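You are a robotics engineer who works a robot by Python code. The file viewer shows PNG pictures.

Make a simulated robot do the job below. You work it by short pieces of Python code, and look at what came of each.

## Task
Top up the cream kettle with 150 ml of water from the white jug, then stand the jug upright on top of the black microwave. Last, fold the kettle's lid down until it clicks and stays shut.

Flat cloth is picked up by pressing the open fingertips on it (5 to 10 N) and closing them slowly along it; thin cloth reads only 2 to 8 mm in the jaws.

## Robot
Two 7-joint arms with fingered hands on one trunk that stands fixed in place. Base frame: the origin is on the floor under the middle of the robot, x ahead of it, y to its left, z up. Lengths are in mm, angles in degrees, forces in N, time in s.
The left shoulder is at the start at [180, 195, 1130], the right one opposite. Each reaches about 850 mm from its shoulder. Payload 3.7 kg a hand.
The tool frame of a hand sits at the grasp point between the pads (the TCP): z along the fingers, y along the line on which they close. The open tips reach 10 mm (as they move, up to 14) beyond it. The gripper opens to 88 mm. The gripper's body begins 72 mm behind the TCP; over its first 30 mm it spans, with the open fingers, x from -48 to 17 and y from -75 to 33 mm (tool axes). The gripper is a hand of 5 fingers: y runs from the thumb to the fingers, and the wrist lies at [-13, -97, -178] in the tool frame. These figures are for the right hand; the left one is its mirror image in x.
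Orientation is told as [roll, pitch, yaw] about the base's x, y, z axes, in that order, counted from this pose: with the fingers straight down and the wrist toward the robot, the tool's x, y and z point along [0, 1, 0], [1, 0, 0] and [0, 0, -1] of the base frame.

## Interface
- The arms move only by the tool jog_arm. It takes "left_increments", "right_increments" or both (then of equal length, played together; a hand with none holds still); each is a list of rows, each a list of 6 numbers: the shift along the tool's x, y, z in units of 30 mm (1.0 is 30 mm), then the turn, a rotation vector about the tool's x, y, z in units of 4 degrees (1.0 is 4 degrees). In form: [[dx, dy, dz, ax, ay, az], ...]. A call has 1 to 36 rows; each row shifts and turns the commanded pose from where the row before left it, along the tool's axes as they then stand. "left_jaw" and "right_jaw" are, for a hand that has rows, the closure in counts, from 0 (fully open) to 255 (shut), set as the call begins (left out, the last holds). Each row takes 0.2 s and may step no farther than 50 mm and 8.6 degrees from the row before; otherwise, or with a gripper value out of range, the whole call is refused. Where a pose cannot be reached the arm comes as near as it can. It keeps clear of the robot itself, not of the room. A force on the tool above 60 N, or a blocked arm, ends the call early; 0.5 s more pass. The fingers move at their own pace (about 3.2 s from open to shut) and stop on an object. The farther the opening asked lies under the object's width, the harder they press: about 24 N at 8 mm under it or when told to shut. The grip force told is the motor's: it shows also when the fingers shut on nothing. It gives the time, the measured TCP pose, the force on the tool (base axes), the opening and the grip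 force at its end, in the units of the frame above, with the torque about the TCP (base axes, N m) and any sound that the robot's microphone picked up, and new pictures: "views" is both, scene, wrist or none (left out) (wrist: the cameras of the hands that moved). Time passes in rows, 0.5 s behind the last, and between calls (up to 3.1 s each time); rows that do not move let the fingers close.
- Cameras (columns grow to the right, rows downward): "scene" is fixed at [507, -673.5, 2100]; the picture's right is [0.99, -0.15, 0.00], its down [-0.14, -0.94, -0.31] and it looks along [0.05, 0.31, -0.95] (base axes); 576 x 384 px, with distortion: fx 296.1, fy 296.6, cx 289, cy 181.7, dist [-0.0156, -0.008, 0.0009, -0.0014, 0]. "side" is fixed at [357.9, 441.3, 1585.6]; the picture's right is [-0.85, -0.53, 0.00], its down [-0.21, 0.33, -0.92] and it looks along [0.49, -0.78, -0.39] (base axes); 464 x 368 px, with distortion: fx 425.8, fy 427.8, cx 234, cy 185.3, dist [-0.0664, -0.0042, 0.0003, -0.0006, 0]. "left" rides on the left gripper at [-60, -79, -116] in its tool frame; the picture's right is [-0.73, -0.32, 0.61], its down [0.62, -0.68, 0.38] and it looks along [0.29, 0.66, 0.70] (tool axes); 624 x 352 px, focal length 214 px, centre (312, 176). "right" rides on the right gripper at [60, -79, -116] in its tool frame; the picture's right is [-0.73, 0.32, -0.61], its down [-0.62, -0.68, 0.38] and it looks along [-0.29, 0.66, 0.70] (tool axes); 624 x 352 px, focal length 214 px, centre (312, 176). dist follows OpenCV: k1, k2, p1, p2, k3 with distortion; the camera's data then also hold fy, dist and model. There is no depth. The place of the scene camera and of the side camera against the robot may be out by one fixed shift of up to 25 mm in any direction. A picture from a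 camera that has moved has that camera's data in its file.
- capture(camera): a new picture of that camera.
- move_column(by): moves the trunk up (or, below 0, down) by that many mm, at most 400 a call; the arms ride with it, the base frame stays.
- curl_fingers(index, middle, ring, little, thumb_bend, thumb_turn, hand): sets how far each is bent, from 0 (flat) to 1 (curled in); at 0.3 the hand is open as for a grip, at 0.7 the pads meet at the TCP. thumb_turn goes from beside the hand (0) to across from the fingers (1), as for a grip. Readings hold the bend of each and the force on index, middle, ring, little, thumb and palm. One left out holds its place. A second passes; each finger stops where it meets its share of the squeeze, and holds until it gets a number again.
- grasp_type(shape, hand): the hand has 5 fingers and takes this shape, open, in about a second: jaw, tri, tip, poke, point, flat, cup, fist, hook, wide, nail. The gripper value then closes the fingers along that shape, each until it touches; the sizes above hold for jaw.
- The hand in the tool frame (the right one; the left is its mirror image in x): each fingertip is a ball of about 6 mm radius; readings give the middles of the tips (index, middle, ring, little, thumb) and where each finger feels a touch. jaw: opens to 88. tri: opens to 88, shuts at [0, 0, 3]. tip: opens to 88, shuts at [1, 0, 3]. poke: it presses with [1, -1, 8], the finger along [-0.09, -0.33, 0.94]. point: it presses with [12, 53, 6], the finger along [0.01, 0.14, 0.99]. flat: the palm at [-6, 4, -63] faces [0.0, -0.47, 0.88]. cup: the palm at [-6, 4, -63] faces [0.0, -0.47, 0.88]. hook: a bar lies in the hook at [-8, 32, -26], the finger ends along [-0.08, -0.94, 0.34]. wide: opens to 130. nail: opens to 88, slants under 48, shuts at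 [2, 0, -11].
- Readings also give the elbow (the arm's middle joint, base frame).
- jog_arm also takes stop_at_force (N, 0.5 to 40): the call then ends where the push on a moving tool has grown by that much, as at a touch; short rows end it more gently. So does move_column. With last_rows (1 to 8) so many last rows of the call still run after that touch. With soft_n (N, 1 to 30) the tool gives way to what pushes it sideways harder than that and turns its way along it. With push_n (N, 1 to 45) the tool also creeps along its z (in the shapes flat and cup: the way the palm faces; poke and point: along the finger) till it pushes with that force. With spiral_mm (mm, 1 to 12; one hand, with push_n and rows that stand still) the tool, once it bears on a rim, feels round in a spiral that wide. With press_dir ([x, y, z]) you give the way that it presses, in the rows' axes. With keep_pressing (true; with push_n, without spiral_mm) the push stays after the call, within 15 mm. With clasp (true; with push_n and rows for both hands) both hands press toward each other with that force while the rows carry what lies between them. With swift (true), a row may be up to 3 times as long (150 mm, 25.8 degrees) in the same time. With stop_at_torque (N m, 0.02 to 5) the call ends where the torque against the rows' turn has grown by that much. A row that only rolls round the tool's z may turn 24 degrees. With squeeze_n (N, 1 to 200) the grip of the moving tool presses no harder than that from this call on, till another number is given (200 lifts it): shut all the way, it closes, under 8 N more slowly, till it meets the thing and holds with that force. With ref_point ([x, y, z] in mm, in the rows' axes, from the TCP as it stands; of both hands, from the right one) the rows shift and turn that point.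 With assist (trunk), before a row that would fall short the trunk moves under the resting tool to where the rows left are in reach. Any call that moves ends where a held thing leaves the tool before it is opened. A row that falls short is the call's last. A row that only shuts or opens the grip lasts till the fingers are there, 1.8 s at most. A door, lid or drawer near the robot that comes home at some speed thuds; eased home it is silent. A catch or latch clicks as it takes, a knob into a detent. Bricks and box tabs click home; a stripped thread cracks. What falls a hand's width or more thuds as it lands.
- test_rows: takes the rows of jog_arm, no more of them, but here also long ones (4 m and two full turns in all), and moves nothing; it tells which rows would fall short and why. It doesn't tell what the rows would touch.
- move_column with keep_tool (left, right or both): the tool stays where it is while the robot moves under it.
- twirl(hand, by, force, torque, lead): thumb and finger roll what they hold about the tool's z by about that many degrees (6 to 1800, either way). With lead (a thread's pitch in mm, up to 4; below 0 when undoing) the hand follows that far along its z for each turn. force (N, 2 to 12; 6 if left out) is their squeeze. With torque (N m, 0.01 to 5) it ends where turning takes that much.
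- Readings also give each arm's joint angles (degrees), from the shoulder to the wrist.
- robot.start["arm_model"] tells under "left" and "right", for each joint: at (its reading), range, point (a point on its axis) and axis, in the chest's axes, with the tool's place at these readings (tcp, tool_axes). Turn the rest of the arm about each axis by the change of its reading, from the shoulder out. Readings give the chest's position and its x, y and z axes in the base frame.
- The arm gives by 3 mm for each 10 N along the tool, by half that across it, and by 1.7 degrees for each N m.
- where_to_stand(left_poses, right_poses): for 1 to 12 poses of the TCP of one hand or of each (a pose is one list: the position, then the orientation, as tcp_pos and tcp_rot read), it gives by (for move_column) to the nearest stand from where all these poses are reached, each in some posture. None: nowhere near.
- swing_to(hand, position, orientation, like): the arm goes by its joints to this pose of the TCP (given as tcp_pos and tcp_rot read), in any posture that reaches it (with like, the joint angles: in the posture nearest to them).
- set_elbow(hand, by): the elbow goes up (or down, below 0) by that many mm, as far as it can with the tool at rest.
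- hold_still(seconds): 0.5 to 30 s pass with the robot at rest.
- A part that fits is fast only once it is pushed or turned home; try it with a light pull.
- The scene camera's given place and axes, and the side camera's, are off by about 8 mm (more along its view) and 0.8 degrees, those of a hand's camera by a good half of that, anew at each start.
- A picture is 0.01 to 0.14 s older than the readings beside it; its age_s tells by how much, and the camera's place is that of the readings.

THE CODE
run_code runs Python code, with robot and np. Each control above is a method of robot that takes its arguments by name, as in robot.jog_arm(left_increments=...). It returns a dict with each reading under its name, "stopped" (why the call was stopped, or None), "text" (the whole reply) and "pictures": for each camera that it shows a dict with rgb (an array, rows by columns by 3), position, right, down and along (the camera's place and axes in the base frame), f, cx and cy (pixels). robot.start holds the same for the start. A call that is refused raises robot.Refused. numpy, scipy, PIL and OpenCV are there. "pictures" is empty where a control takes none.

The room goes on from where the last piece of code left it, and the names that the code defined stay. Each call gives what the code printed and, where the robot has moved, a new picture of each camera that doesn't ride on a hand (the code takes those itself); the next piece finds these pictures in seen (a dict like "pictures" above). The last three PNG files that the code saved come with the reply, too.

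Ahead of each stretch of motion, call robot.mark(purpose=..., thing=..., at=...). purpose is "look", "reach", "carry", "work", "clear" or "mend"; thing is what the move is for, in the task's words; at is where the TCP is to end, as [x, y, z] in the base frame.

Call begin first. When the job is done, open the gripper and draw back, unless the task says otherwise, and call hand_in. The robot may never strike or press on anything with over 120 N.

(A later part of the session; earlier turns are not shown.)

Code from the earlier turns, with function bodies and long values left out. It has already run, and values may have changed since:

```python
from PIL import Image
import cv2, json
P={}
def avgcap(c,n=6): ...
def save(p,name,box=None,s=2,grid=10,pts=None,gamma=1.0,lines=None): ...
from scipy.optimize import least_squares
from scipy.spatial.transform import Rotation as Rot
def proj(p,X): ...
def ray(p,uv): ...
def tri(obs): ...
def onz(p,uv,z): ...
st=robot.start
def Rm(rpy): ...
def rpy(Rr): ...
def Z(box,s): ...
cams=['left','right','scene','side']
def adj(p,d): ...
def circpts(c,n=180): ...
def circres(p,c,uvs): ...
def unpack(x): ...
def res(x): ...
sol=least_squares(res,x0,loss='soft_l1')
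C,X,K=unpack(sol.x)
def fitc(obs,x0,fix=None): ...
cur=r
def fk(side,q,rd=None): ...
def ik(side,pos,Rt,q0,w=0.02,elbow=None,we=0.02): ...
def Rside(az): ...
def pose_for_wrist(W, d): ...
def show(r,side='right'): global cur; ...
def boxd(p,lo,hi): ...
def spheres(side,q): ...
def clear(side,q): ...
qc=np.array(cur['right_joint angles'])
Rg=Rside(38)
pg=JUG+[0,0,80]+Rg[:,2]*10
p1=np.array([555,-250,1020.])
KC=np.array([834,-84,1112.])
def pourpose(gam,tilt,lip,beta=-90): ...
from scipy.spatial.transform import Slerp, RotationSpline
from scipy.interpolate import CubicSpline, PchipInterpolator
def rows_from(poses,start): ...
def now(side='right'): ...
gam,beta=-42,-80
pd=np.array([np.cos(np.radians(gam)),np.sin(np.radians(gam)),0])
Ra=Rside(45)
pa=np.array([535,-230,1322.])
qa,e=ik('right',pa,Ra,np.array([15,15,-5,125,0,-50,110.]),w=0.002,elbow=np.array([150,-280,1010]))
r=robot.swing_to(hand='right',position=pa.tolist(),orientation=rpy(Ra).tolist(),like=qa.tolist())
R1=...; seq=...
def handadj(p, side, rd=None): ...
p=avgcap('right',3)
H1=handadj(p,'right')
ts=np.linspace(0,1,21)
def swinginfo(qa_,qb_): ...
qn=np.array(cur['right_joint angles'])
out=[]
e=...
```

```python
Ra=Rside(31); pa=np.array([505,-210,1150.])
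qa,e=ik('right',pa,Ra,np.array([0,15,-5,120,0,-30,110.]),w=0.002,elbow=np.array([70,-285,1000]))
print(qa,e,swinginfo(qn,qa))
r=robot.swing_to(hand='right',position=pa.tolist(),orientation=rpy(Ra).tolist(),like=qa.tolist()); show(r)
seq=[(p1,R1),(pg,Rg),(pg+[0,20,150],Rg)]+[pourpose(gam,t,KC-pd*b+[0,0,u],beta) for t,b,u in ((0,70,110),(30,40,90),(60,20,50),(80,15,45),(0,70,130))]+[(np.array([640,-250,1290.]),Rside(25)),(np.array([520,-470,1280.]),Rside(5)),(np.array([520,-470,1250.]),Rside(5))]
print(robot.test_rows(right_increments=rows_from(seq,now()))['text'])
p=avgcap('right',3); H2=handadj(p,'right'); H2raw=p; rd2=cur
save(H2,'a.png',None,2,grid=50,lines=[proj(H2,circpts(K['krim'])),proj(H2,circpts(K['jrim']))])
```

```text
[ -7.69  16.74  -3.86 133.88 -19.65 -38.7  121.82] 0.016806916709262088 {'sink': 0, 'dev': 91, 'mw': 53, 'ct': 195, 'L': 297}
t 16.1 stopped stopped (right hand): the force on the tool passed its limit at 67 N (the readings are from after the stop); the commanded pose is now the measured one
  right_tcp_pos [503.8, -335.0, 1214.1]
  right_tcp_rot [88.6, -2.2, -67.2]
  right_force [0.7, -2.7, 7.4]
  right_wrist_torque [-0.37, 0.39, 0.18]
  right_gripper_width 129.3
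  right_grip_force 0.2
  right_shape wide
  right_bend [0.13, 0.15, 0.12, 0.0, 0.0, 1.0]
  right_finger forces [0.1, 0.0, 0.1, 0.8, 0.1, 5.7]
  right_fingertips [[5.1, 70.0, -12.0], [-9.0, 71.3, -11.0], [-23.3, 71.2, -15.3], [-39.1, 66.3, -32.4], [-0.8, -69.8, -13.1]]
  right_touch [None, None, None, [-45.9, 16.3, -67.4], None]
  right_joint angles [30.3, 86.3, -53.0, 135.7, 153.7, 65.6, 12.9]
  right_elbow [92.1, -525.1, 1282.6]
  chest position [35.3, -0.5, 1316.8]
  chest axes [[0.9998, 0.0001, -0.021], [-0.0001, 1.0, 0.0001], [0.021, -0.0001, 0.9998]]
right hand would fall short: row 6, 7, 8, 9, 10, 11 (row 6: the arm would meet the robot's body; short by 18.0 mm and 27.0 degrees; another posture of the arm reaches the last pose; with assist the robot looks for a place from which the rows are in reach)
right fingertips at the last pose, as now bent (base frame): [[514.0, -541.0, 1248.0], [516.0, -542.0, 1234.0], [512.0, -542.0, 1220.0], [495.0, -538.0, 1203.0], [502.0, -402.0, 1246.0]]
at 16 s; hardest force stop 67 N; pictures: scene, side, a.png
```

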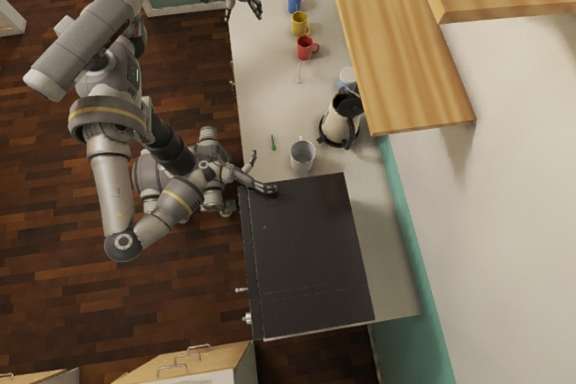

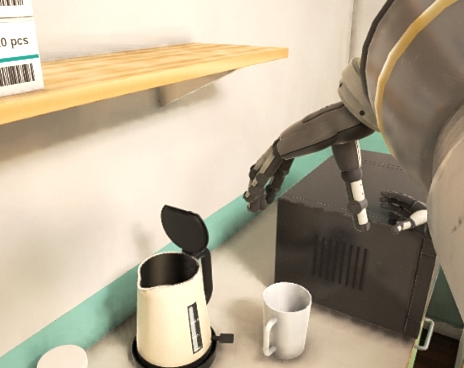

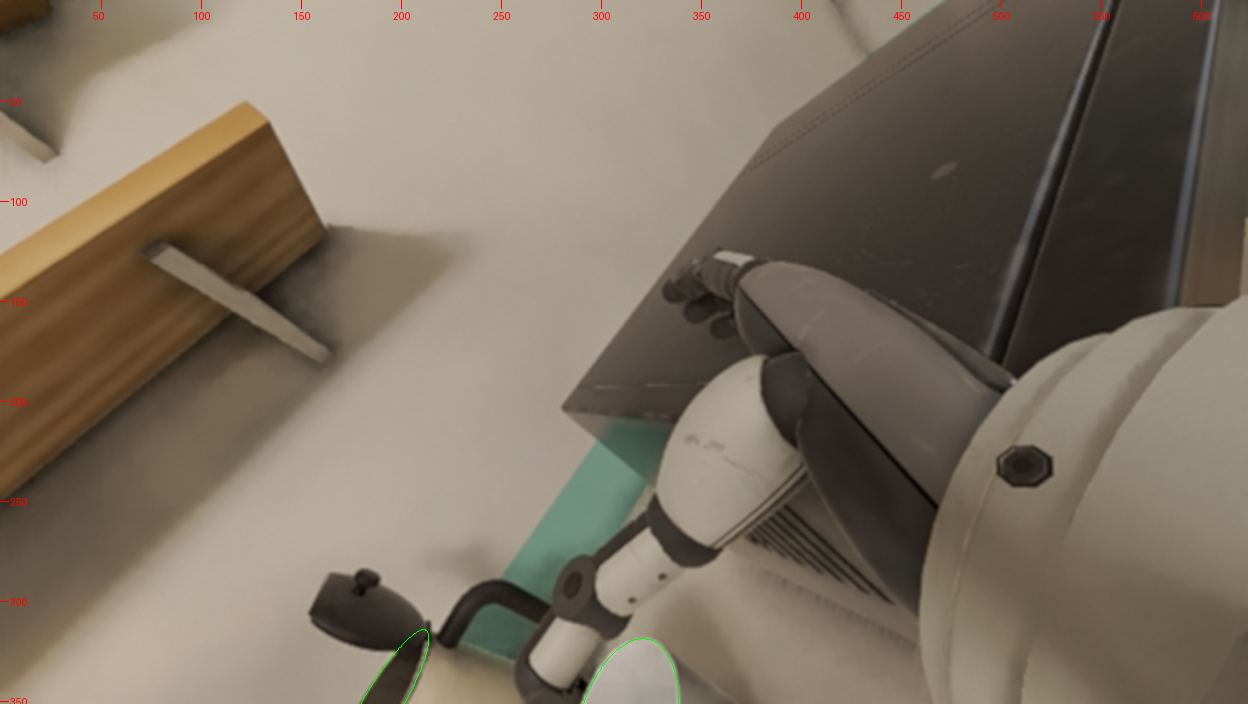

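```python
def path(keys,start=None,step=22,turn=5,side='right',ease=True,n=None):
    start=start or now(side)
    Pk=np.array([start[0]]+[np.asarray(k[0],float) for k in keys]); Rk=Rot.from_matrix([start[1]]+[k[1] for k in keys])
    d=[max(np.linalg.norm(Pk[i+1]-Pk[i])/step,np.degrees((Rk[i].inv()*Rk[i+1]).magnitude())/turn,1e-3) for i in range(len(keys))]
    s=np.concatenate([[0],np.cumsum(d)]); fp=PchipInterpolator(s,Pk); fr_=Slerp(s,Rk)
    n=n or max(2,int(np.ceil(s[-1]*(1.3 if ease else 1))))
    u=np.arange(1,n+1)/n
    if ease: u=0.45*u+0.55*(1-np.cos(np.pi*u))/2
    u=np.clip(u*s[-1],0,s[-1])
    return [(fp(t),fr_(t).as_matrix()) for t in u]
def go(poses,side='right',start=None,extra=0,**kw):
    rows=rows_from(poses,start or now(side))+[[0.]*6]*extra
    r=robot.jog_arm(**{side+'_increments':rows},**kw); show(r,side); return r
robot.mark(purpose='mend',thing='black microwave',at=[510,-250,1228])
p0,R0c=now()
r=go(path([(p0+[0,10,14],R0c),([510,-250,1228],Rside(30))],step=18))
S2=avgcap('scene',4)
dd=np.abs(S2['rgb']-P['scene']['rgb']).mean(2)
Image.fromarray((dd*5).clip(0,255).astype(np.uint8)).resize((1152,768)).save('a.png')
save(S2,'b.png',(20,0,260,270),4,grid=20,gamma=0.6)
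```

```text
t 17.9 stopped None
  right_tcp_pos [511.1, -249.0, 1228.8]
  right_tcp_rot [91.6, 0.8, -60.3]
  right_force [0.2, 0.2, -0.4]
  right_wrist_torque [0.01, 0.02, 0.0]
  right_gripper_width 129.3
  right_grip_force 0.2
  right_shape wide
  right_bend [0.13, 0.15, 0.12, 0.0, 0.0, 1.0]
  right_finger forces [0.0, 0.0, 0.1, 0.0, 0.1, 0.1]
  right_fingertips [[5.1, 70.0, -12.0], [-9.0, 71.3, -11.0], [-23.3, 71.2, -15.3], [-39.1, 66.3, -32.4], [-0.8, -69.8, -13.1]]
  right_joint angles [33.9, 73.3, -51.8, 139.2, 156.1, 68.1, 2.7]
  right_elbow [138.1, -507.1, 1225.1]
  right joints allow a turn about the tool's z of [0.0, -320.0]
  chest position [36.9, 0.2, 1319.3]
  chest axes [[0.9998, 0.0, -0.0213], [0.0, 1.0, -0.0001], [0.0213, 0.0001, 0.9998]]
at 18 s; pictures: scene, side, a.png, b.png
```

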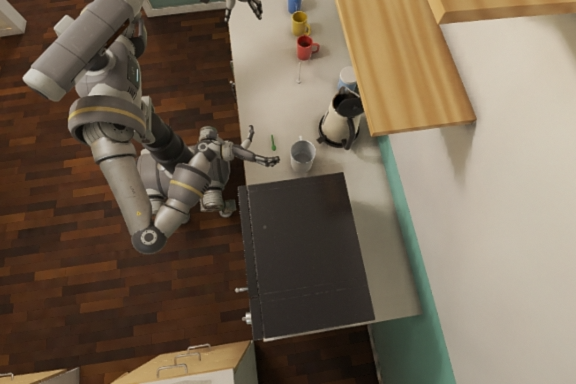

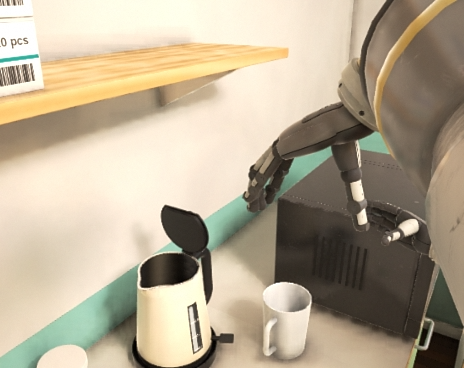

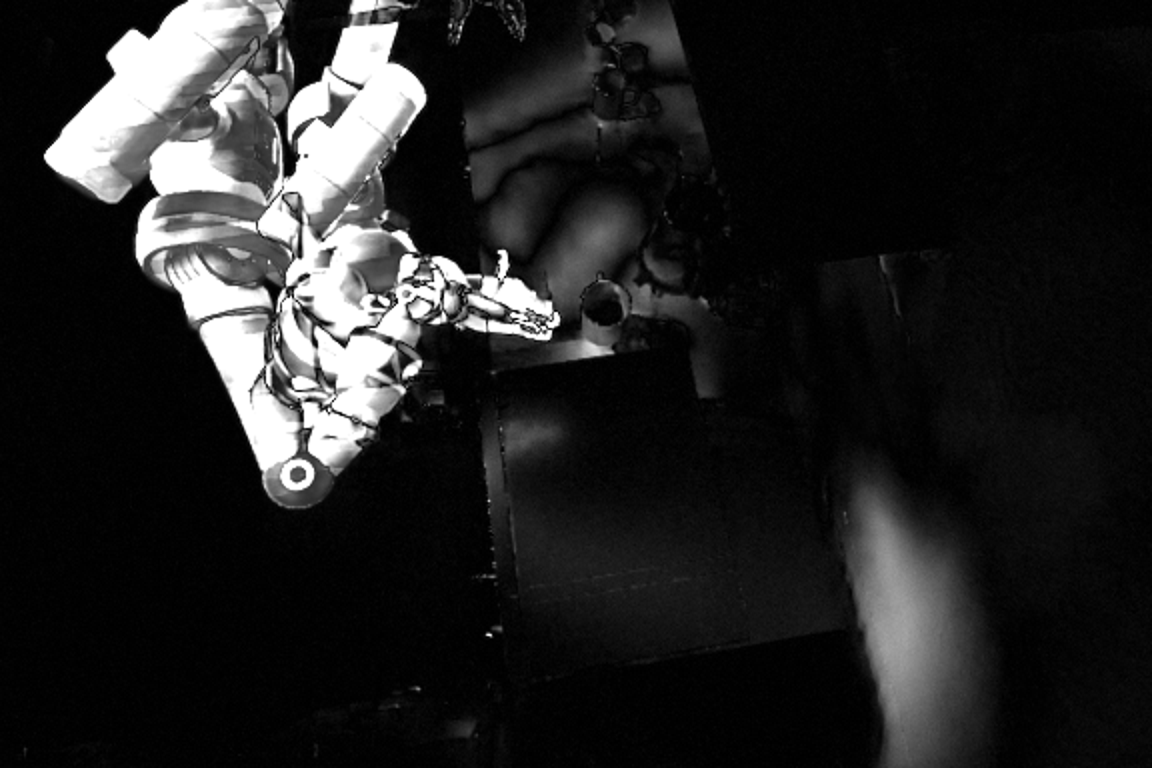

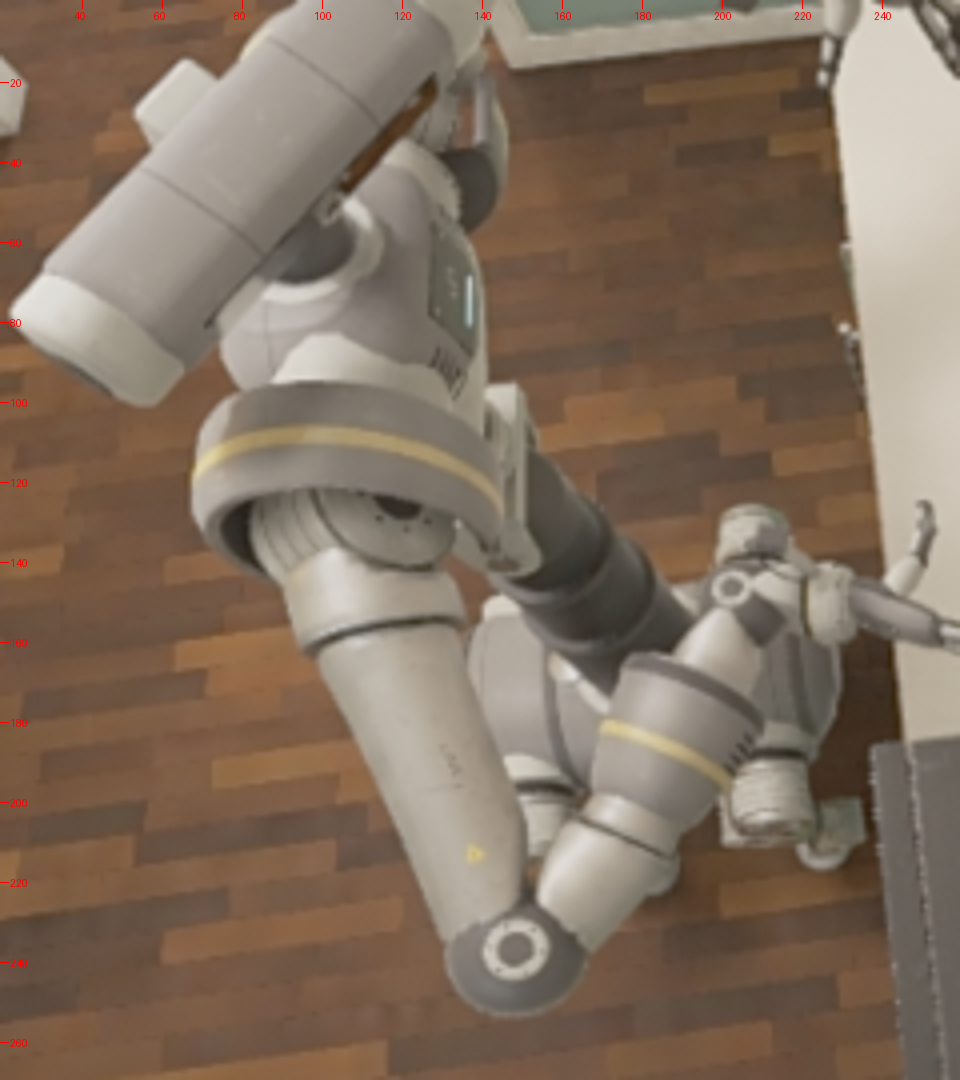

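```python
def swivel(q):
    J=fk('right',q)[2]; s,e,w=J[1],J[3],J[5]; u=(w-s)/np.linalg.norm(w-s)
    dn=np.array([0,0,-1.]); dn=dn-u*(dn@u); dn/=np.linalg.norm(dn); ou=np.cross(dn,u)
    if ou[1]>0: ou=-ou
    return np.degrees(np.arctan2((e-s)@ou,(e-s)@dn))
def iksw(pos,Rt,sw,q0):
    def f(q):
        p,Rq,J=fk('right',q)
        return np.concatenate([p-pos,np.degrees(Rot.from_matrix(Rq@Rt.T).as_rotvec())*5,[swivel(q)-sw],(q-q0)*0.002])
    s=least_squares(f,q0,method='lm'); q=s.x.copy()
    if q[5]>0: q[4]-=180;q[5]*=-1;q[6]+=180
    q[4]=(q[4]+180)%360-180; q[6]=(q[6]+60)%360-60
    return q,np.linalg.norm(s.fun[:6])
print('swivel now',swivel(np.array(cur['right_joint angles'])))
print('negative-branch values; positive branch ok if j5<-24')
for gam,beta in ((0,0),(-10,-20),(-20,-45),(0,-45),(-25,-70),(-10,-70),(-40,-90),(-25,-90),(-10,-90)):
    pd=np.array([np.cos(np.radians(gam)),np.sin(np.radians(gam)),0]); print(gam,beta)
    for sw in (20,50,85):
        q=np.array([40,sw*0.8,-20,80,0,-30,110.]); o=[]
        for t,b,u in ((0,70,110),(30,40,90),(60,20,50),(79,15,45)):
            q,e=iksw(*pourpose(gam,t,KC-pd*b+[0,0,u],beta),sw,q); o.append(q[[1,3,4,5,6]].round().astype(int).tolist()+(['X'] if e>1 else []))
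        print('   sw',sw,o)
```

```text
swivel now 84.39706905710766
negative-branch values; positive branch ok if j5<-24
0 0
   sw 20 [[-4, 71, -64, -73, 161], [-7, 69, -40, -89, 130], [-13, 35, -25, -96, 116], [-17, 11, -30, -95, 106, 'X']]
   sw 50 [[7, 71, -42, -88, 172], [5, 69, -15, -98, 146], [-6, 35, 5, -98, 125], [-14, 11, 1, -96, 109, 'X']]
   sw 85 [[12, 71, -13, -98, 190], [11, 69, 16, -97, 167], [-2, 35, 39, -94, 135], [-13, 11, 16, -95, 110, 'X']]
-10 -20
   sw 20 [[-2, 76, -60, -65, 157], [-5, 75, -29, -86, 131], [-9, 43, -9, -97, 121], [-17, 11, -60, -91, 110, 'X']]
   sw 50 [[10, 76, -40, -80, 170], [8, 75, -6, -92, 149], [-1, 43, 20, -96, 133], [-12, 11, 1, -94, 115, 'X']]
   sw 85 [[15, 76, -15, -90, 190], [15, 75, 21, -89, 171], [4, 43, 52, -88, 143], [-12, 11, 4, -94, 115, 'X']]
-20 -45
   sw 20 [[1, 81, -49, -50, 151], [-1, 81, -15, -76, 132], [-3, 56, 9, -91, 128], [-12, 11, -25, -85, 116, 'X']]
   sw 50 [[14, 81, -37, -64, 168], [13, 81, 3, -78, 152], [8, 56, 35, -86, 141], [-9, 11, 9, -86, 119, 'X']]
   sw 85 [[20, 81, -18, -75, 190], [21, 81, 23, -73, 175], [14, 56, 64, -73, 153], [-4, 11, 84, -81, 124, 'X']]
0 -45
   sw 20 [[9, 89, -12, -29, 119], [8, 87, 11, -67, 108], [4, 59, 22, -89, 105], [-9, 11, -35, -86, 91, 'X']]
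   sw 50 [[26, 89, -24, -36, 158], [25, 87, 22, -61, 131], [16, 59, 47, -81, 118], [-5, 11, 7, -87, 95, 'X']]
   sw 85 [[35, 89, -26, -47, 193], [34, 87, 32, -50, 157], [22, 59, 75, -65, 127], [-2, 11, 143, -77, 98, 'X']]
-25 -70
   sw 20 [[5, 83, -22, -30, 129], [5, 83, 7, -59, 123], [4, 65, 28, -77, 127], [2, 40, 42, -83, 126]]
   sw 50 [[20, 83, -28, -39, 162], [20, 83, 16, -55, 147], [17, 65, 49, -66, 140], [10, 40, 68, -74, 132]]
   sw 85 [[27, 83, -24, -50, 193], [28, 83, 23, -47, 176], [24, 65, 73, -49, 152], [15, 40, 101, -62, 134]]
-10 -70
   sw 20 [[10, 83, 31, -23, 80], [10, 82, 32, -57, 100], [8, 60, 43, -79, 107], [2, 16, 50, -82, 101]]
   sw 50 [[27, 83, -3, -18, 140], [26, 82, 41, -45, 121], [20, 60, 65, -66, 117], [5, 16, 79, -78, 102]]
   sw 85 [[36, 83, -36, -27, 202], [36, 82, 43, -29, 150], [27, 60, 94, -48, 121], [7, 16, 114, -73, 102]]
-40 -90
   sw 20 [[3, 76, -16, -24, 123], [3, 77, 9, -46, 127], [4, 68, 31, -59, 135], [5, 57, 45, -66, 140]]
   sw 50 [[17, 76, -26, -32, 162], [18, 77, 13, -42, 154], [17, 68, 45, -48, 152], [16, 57, 66, -54, 150]]
   sw 85 [[23, 76, -26, -42, 195], [25, 77, 12, -37, 189], [25, 68, 59, -32, 171], [22, 57, 94, -37, 154]]
-25 -90
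   sw 20 [[8, 78, 44, -22, 68], [9, 78, 39, -47, 99], [8, 64, 51, -63, 113], [7, 47, 60, -72, 119]]
   sw 50 [[23, 78, 9, -13, 129], [24, 78, 45, -33, 122], [21, 64, 71, -49, 123], [17, 47, 86, -60, 123]]
   sw 85 [[32, 78, -42, -21, 209], [32, 78, 35, -18, 162], [28, 64, 98, -30, 126], [22, 47, 121, -47, 119]]
-10 -90
   sw 20 [[12, 70, 84, -37, 31], [12, 69, 65, -54, 73], [10, 50, 67, -71, 91], [4, 11, 60, -79, 88, 'X']]
   sw 50 [[26, 70, 114, -19, 25], [26, 69, 86, -37, 79], [21, 50, 93, -58, 94], [7, 11, 104, -75, 89, 'X']]
   sw 85 [[35, 70, -140, -13, -54], [35, 69, 125, -18, 68], [27, 50, 129, -44, 87], [8, 11, 152, -71, 86, 'X']]
at 18 s; pictures: none, as the robot has not moved
```

```python
p1=np.array([548,-243,1030.]); R1=Rside(32)
for gam,beta in ((-30,-95),(-35,-100)):
  pd=np.array([np.cos(np.radians(gam)),np.sin(np.radians(gam)),0])
  for zmid in (1030,1060,1090,1120,1150):
    seq=[(p1,R1),(pg,Rg),(pg+[0,0,30],Rg),(np.array([630,-160,zmid]),Rside(70)),(np.array([640,-80,1190]),Rside(70))]+[pourpose(gam,t,KC-pd*b+[0,0,u],beta) for t,b,u in ((30,45,90),(60,20,50),(80,15,45),(0,70,130))]+[(np.array([640,-250,1290.]),Rside(40)),(np.array([520,-470,1280.]),Rside(15)),(np.array([520,-470,1250.]),Rside(15))]
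    print(gam,beta,zmid,robot.test_rows(right_increments=rows_from(seq,now()))['text'].split('\n')[0][:200])
```

```text
-30 -95 1030 every row is in reach
-30 -95 1060 every row is in reach
-30 -95 1090 every row is in reach
-30 -95 1120 every row is in reach
-30 -95 1150 right hand would fall short: row 11 (row 11: joint 3, 5 at its end (1 is at the shoulder); short by 124.0 mm and 12.0 degrees; another posture of the arm reaches the last pose; with assist the robot l
-35 -100 1030 every row is in reach
-35 -100 1060 every row is in reach
-35 -100 1090 every row is in reach
-35 -100 1120 every row is in reach
-35 -100 1150 right hand would fall short: row 11 (row 11: joint 3, 5 at its end (1 is at the shoulder); short by 124.0 mm and 12.0 degrees; another posture of the arm reaches the last pose; with assist the robot l
at 18 s; pictures: scene, side
```

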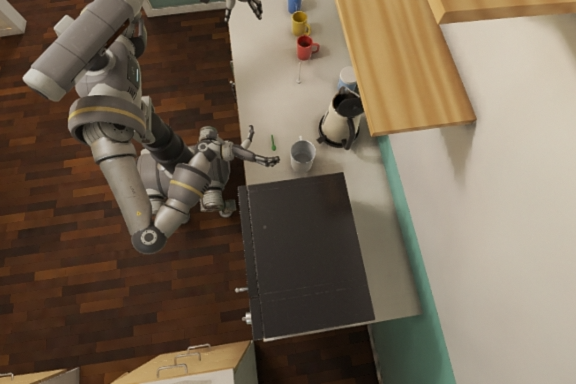

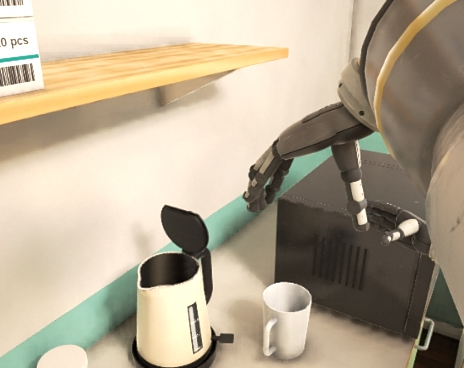

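```python
p1=np.array([550,-245,1020.]); R1=Rside(30)
qn=np.array(cur['right_joint angles'])
for sw in (30,45,60,75,90):
    print(sw,clear('right',iksw(p1,R1,sw,qn)[0]),clear('right',iksw(pg,Rg,sw,qn)[0]),fk('right',iksw(p1,R1,sw,qn)[0])[2][3].round())
ok=min(clear('right',iksw(p1,R1,sw,qn)[0])['mw'] for sw in (45,90))>20
if ok:
    robot.mark(purpose='reach',thing='white jug',at=pg.tolist())
    r=go(path([([528,-238,1120],Rside(30)),(p1,R1)],step=22))
    print('swivel',swivel(np.array(cur['right_joint angles'])))
    p=avgcap('right',3); H3=handadj(p,'right'); H3raw=p; rd3=cur
    save(H3,'a.png',None,2,grid=50,lines=[proj(H3,circpts(K['krim'])),proj(H3,circpts(K['jrim'])),proj(H3,circpts([643,-222,902,43]))])
```

```text
30 {'mw': 42, 'counter': 64, 'shelf': 466} {'mw': 55, 'counter': 19, 'shelf': 478} [  46. -314. 1007.]
45 {'mw': 42, 'counter': 64, 'shelf': 466} {'mw': 44, 'counter': 22, 'shelf': 478} [  63. -368. 1033.]
60 {'mw': 42, 'counter': 64, 'shelf': 466} {'mw': 31, 'counter': 22, 'shelf': 478} [  92. -412. 1067.]
75 {'mw': 42, 'counter': 64, 'shelf': 466} {'mw': 19, 'counter': 22, 'shelf': 478} [ 128. -443. 1107.]
90 {'mw': 42, 'counter': 64, 'shelf': 466} {'mw': 8, 'counter': 22, 'shelf': 478} [ 171. -459. 1149.]
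t 21.0 stopped None
  right_tcp_pos [550.1, -244.9, 1021.1]
  right_tcp_rot [90.1, 0.1, -59.9]
  right_force [0.4, -0.2, 0.0]
  right_wrist_torque [0.03, 0.04, 0.02]
  right_gripper_width 129.3
  right_grip_force 0.1
  right_shape wide
  right_bend [0.13, 0.15, 0.12, 0.0, 0.0, 1.0]
  right_finger forces [0.0, 0.0, 0.0, 0.1, 0.0, 0.0]
  right_fingertips [[5.1, 70.0, -12.0], [-9.0, 71.3, -11.0], [-23.3, 71.2, -15.3], [-39.1, 66.3, -32.4], [-0.8, -69.8, -13.1]]
  right_joint angles [23.6, 55.4, -63.0, 107.1, 124.5, 59.1, 22.7]
  right_elbow [149.5, -453.9, 1128.4]
  right joints allow a turn about the tool's z of [40.0, -250.0]
  chest position [36.5, 0.1, 1319.5]
  chest axes [[0.9998, 0.0, -0.0209], [0.0, 1.0, 0.0], [0.0209, 0.0, 0.9998]]
swivel 82.70086280496967
at 21 s; pictures: scene, side, a.png
```

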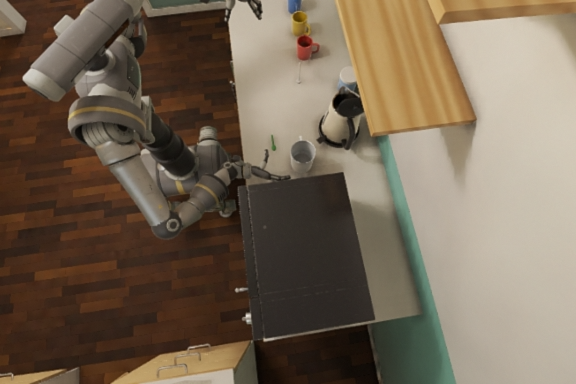

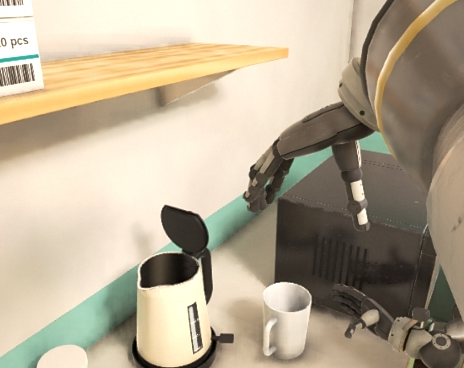

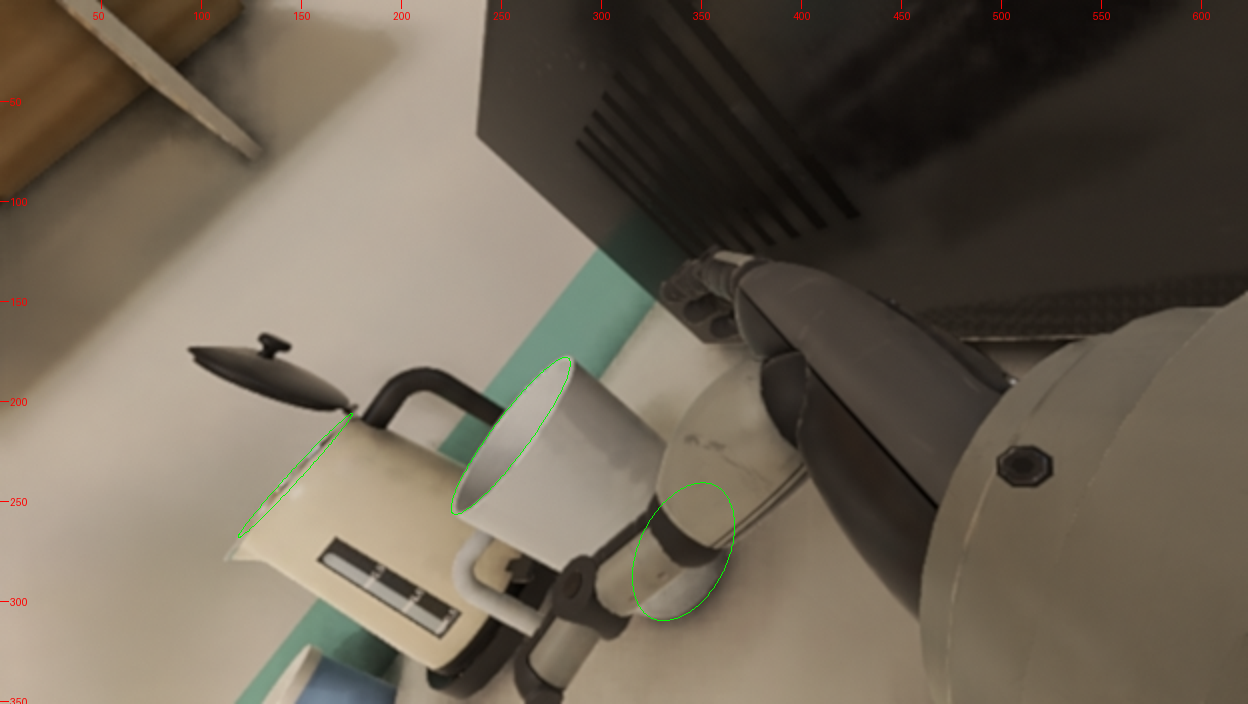

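```python
p=avgcap('right',8); H3=handadj(p,'right')
save(H3,'a.png',(150,260,240,330),11)
save(H3,'b.png',(85,155,235,290),7)
save(H3,'c.png',(215,165,335,295),8,lines=[proj(H3,circpts(K['jrim']))])
```

```text
at 21 s; pictures: a.png, b.png, c.png
```

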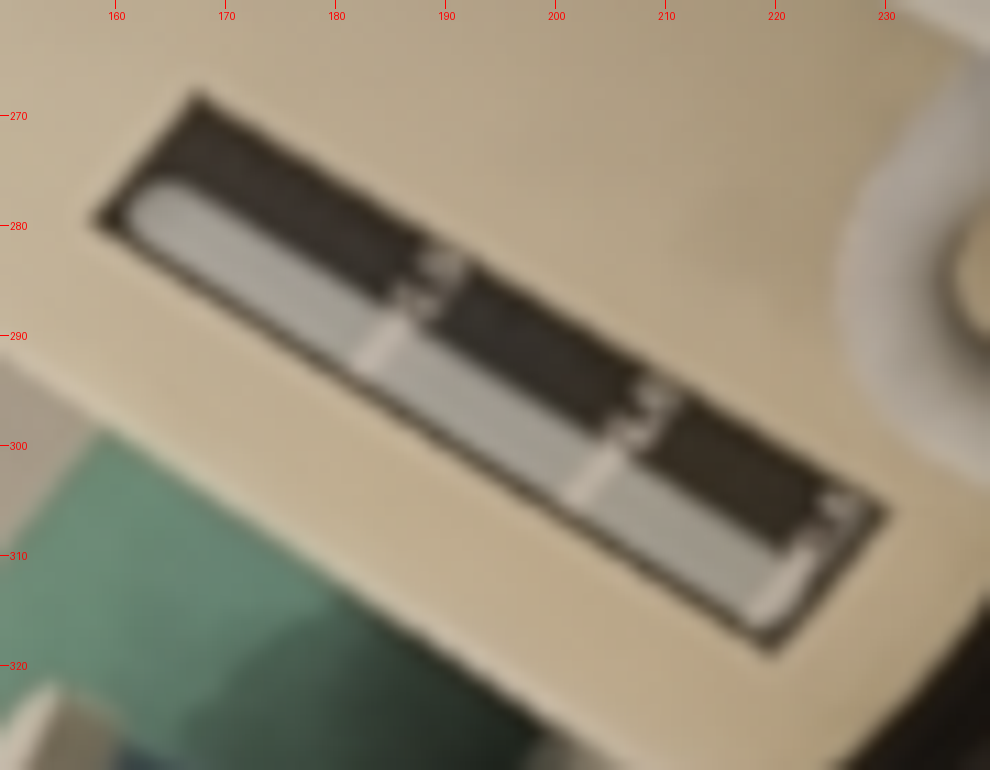

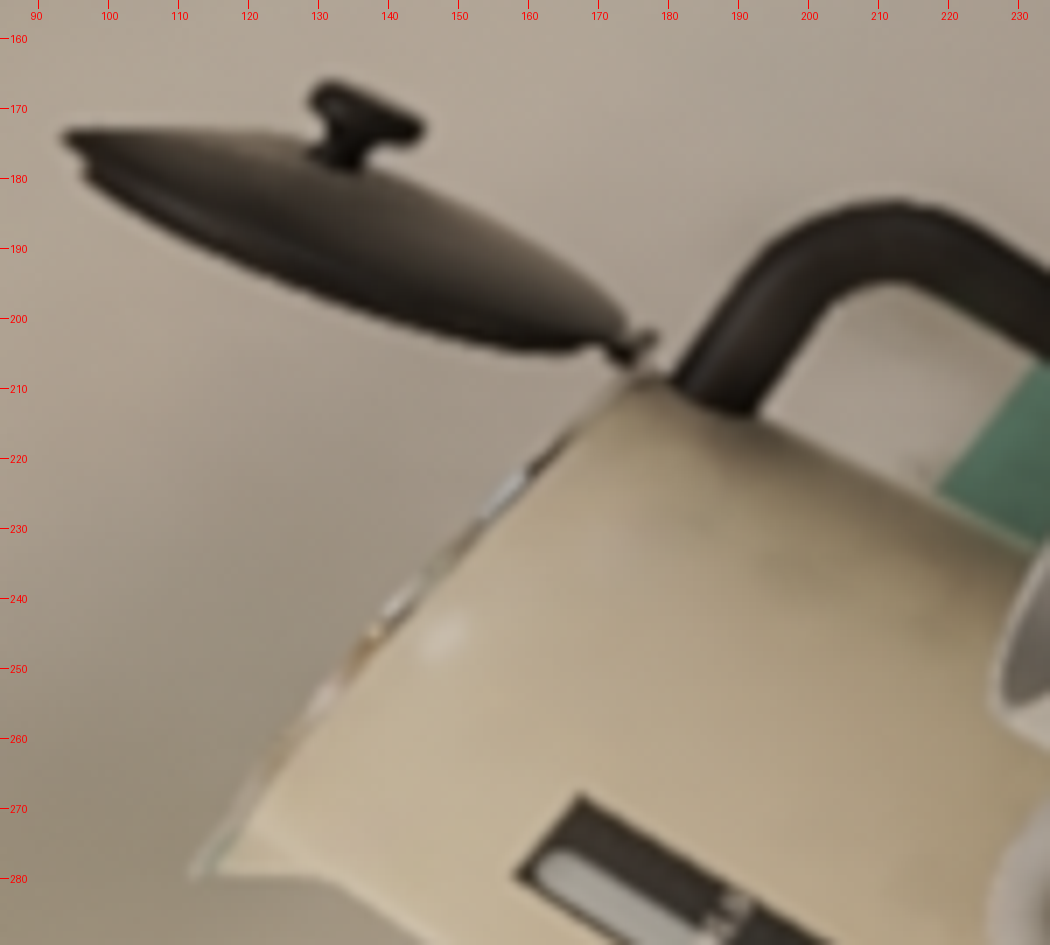

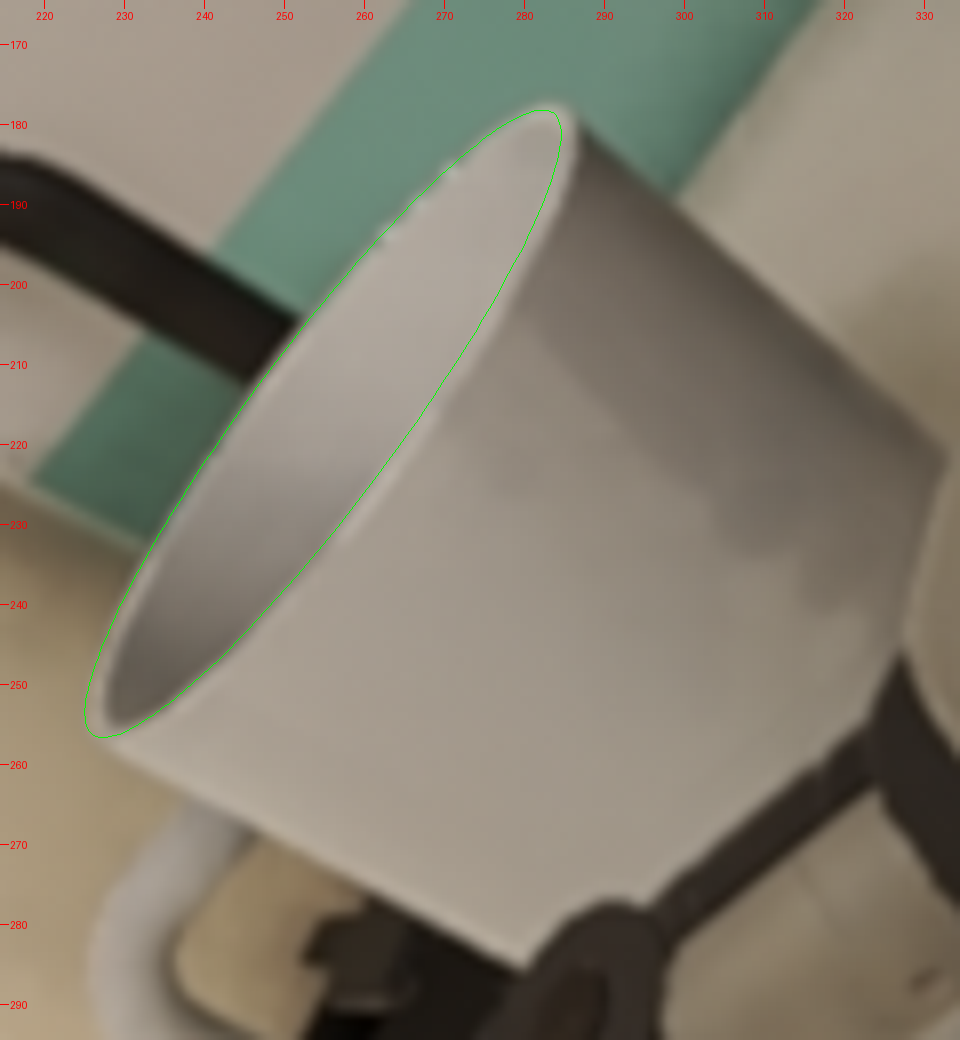

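```python
def fixedadj(p,c):
    i=cams.index(c); d=sol.x[6*i:6*i+6].copy(); d[:3]+=sol.x[24:27]; return adj(p,d)
def warp_tool(pc,pos,Rr,name,x=0,circ_=None,tips=None,gamma=0.7):
    ys=np.arange(-100,100,0.25); zs_=np.arange(70,-130,-0.25); Y,Zz=np.meshgrid(ys,zs_)
    W=np.stack([np.full_like(Y,x),Y,Zz],-1).reshape(-1,3)@Rr.T+pos; uv=proj(pc,W).reshape(*Y.shape,2).astype(np.float32)
    im=cv2.remap((255*(pc['rgb']/255)**gamma).astype(np.uint8),uv[...,0],uv[...,1],cv2.INTER_CUBIC)
    T=lambda y,z:(int((y+100)*4),int((70-z)*4))
    cv2.drawMarker(im,T(0,0),(255,0,0))
    if circ_: cv2.circle(im,T(*circ_[:2]),int(circ_[2]*4),(0,255,0),1)
    for t in tips or []: cv2.circle(im,T(t[1],t[2]),24,(255,0,0),1)
    Image.fromarray(im).save(name)
warp_tool(fixedadj(S2,'scene'),np.array([511.1,-249,1228.8]),Rm([91.6,0.8,-60.3]),'a.png',circ_=(0,-8,47.5),tips=[cur['right_fingertips'][0],cur['right_fingertips'][4]])
L3=handadj(avgcap('left',4),'left'); save(L3,'b.png',(400,60,624,260),4.5,grid=20)
warp_tool(L3,*now(),'c.png',circ_=(0,-8,47.5),tips=[cur['right_fingertips'][0],cur['right_fingertips'][4]])
```

```text
at 21 s; pictures: a.png, b.png, c.png
```

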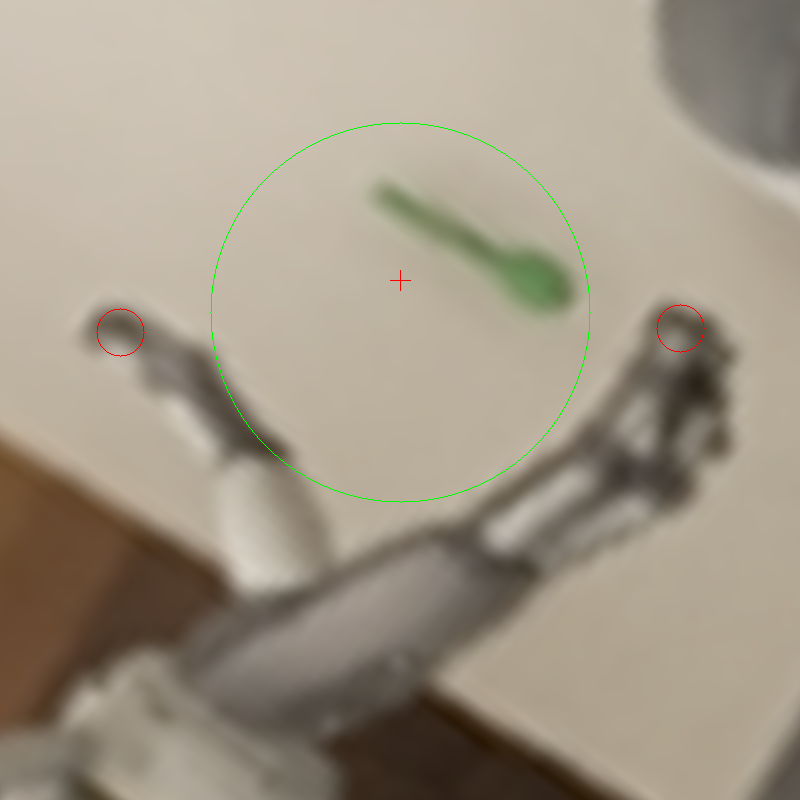

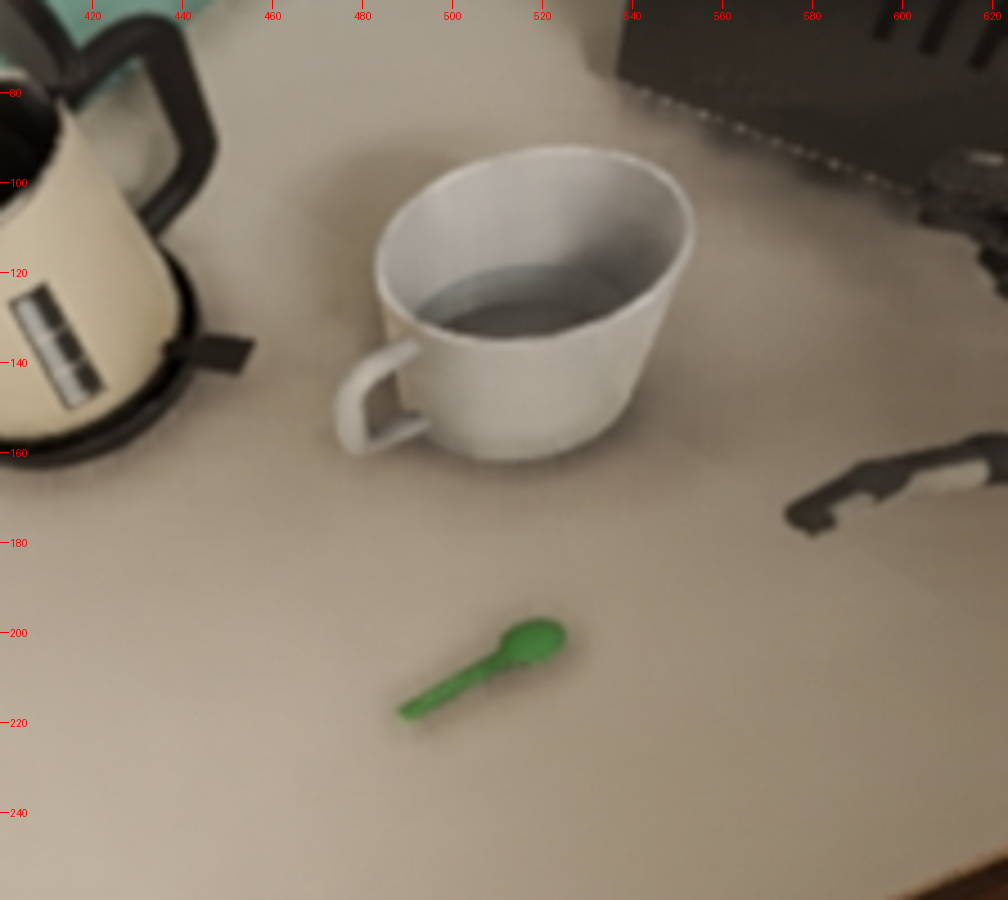

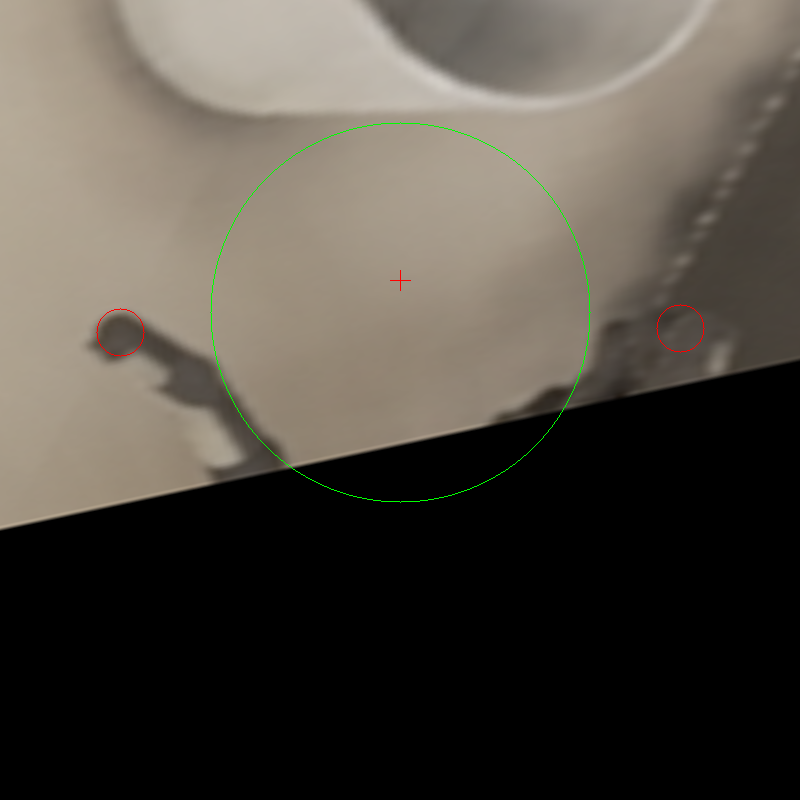

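```python
JUG=np.array([643.3,-222.3,900.]); Rg=Rside(38)
def at_jug(y,z,az,h): Rr=Rside(az); return (JUG+[0,0,h]-Rr@np.array([0,y,z]),Rr)
pg=at_jug(6,-6,38,80)[0]
robot.mark(purpose='reach',thing='white jug',at=pg.tolist())
r=robot.set_elbow(hand='right',by=-85); show(r)
qn=np.array(cur['right_joint angles']); print(swivel(qn))
if r['stopped'] is None and swivel(qn)<65:
    r=go(path([at_jug(12,40,35,88),at_jug(6,-6,38,80)],step=11))
    p=avgcap('right',4); H4=handadj(p,'right'); rd4=cur
    save(H4,'a.png',None,2,grid=50,lines=[proj(H4,circpts(K['jrim']))])
    L4=handadj(avgcap('left',6),'left'); save(L4,'b.png',(460,70,624,190),6,grid=20)
    S4=fixedadj(avgcap('scene',6),'scene'); save(S4,'c.png',(200,100,350,230),6,grid=20)
```

```text
t 22.3 stopped None
  right_tcp_pos [550.3, -244.4, 1020.8]
  right_tcp_rot [89.9, 0.2, -59.9]
  right_force [0.0, 0.3, 0.5]
  right_wrist_torque [-0.01, 0.0, -0.02]
  right_gripper_width 129.3
  right_grip_force 0.1
  right_shape wide
  right_bend [0.13, 0.15, 0.12, 0.0, 0.0, 1.0]
  right_finger forces [0.0, 0.1, 0.0, 0.0, 0.0, 0.1]
  right_fingertips [[5.1, 70.0, -12.0], [-9.0, 71.3, -11.0], [-23.3, 71.2, -15.3], [-39.1, 66.3, -32.4], [-0.8, -69.8, -13.1]]
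  right_joint angles [-0.4, 38.1, -25.6, 106.8, 119.5, 37.3, 4.7]
  right_elbow [76.9, -390.7, 1045.6]
  chest position [35.8, -0.0, 1319.5]
  chest axes [[0.9998, 0.0, -0.0195], [0.0, 1.0, -0.0002], [0.0195, 0.0002, 0.9998]]
52.09541600786875
t 25.3 stopped None
  right_tcp_pos [645.6, -214.5, 979.5]
  right_tcp_rot [90.3, -0.1, -52.1]
  right_force [0.3, -0.2, 0.2]
  right_wrist_torque [0.01, -0.01, 0.02]
  right_gripper_width 129.3
  right_grip_force 0.1
  right_shape wide
  right_bend [0.13, 0.15, 0.12, 0.0, 0.0, 1.0]
  right_finger forces [0.0, 0.0, 0.1, 0.0, 0.0, 0.2]
  right_fingertips [[5.1, 70.0, -12.0], [-9.0, 71.3, -11.0], [-23.3, 71.2, -15.3], [-39.1, 66.3, -32.4], [-0.8, -69.8, -13.1]]
  right_joint angles [16.2, 28.2, -29.7, 80.2, 99.4, 21.5, 24.1]
  right_elbow [158.0, -337.0, 1033.5]
  right joints allow a turn about the tool's z of [0.0, -80.0]
  chest position [36.2, -0.2, 1319.4]
  chest axes [[0.9998, 0.0, -0.0198], [0.0, 1.0, 0.0], [0.0198, 0.0, 0.9998]]
at 25 s; pictures: scene, side, a.png, b.png, c.png
```

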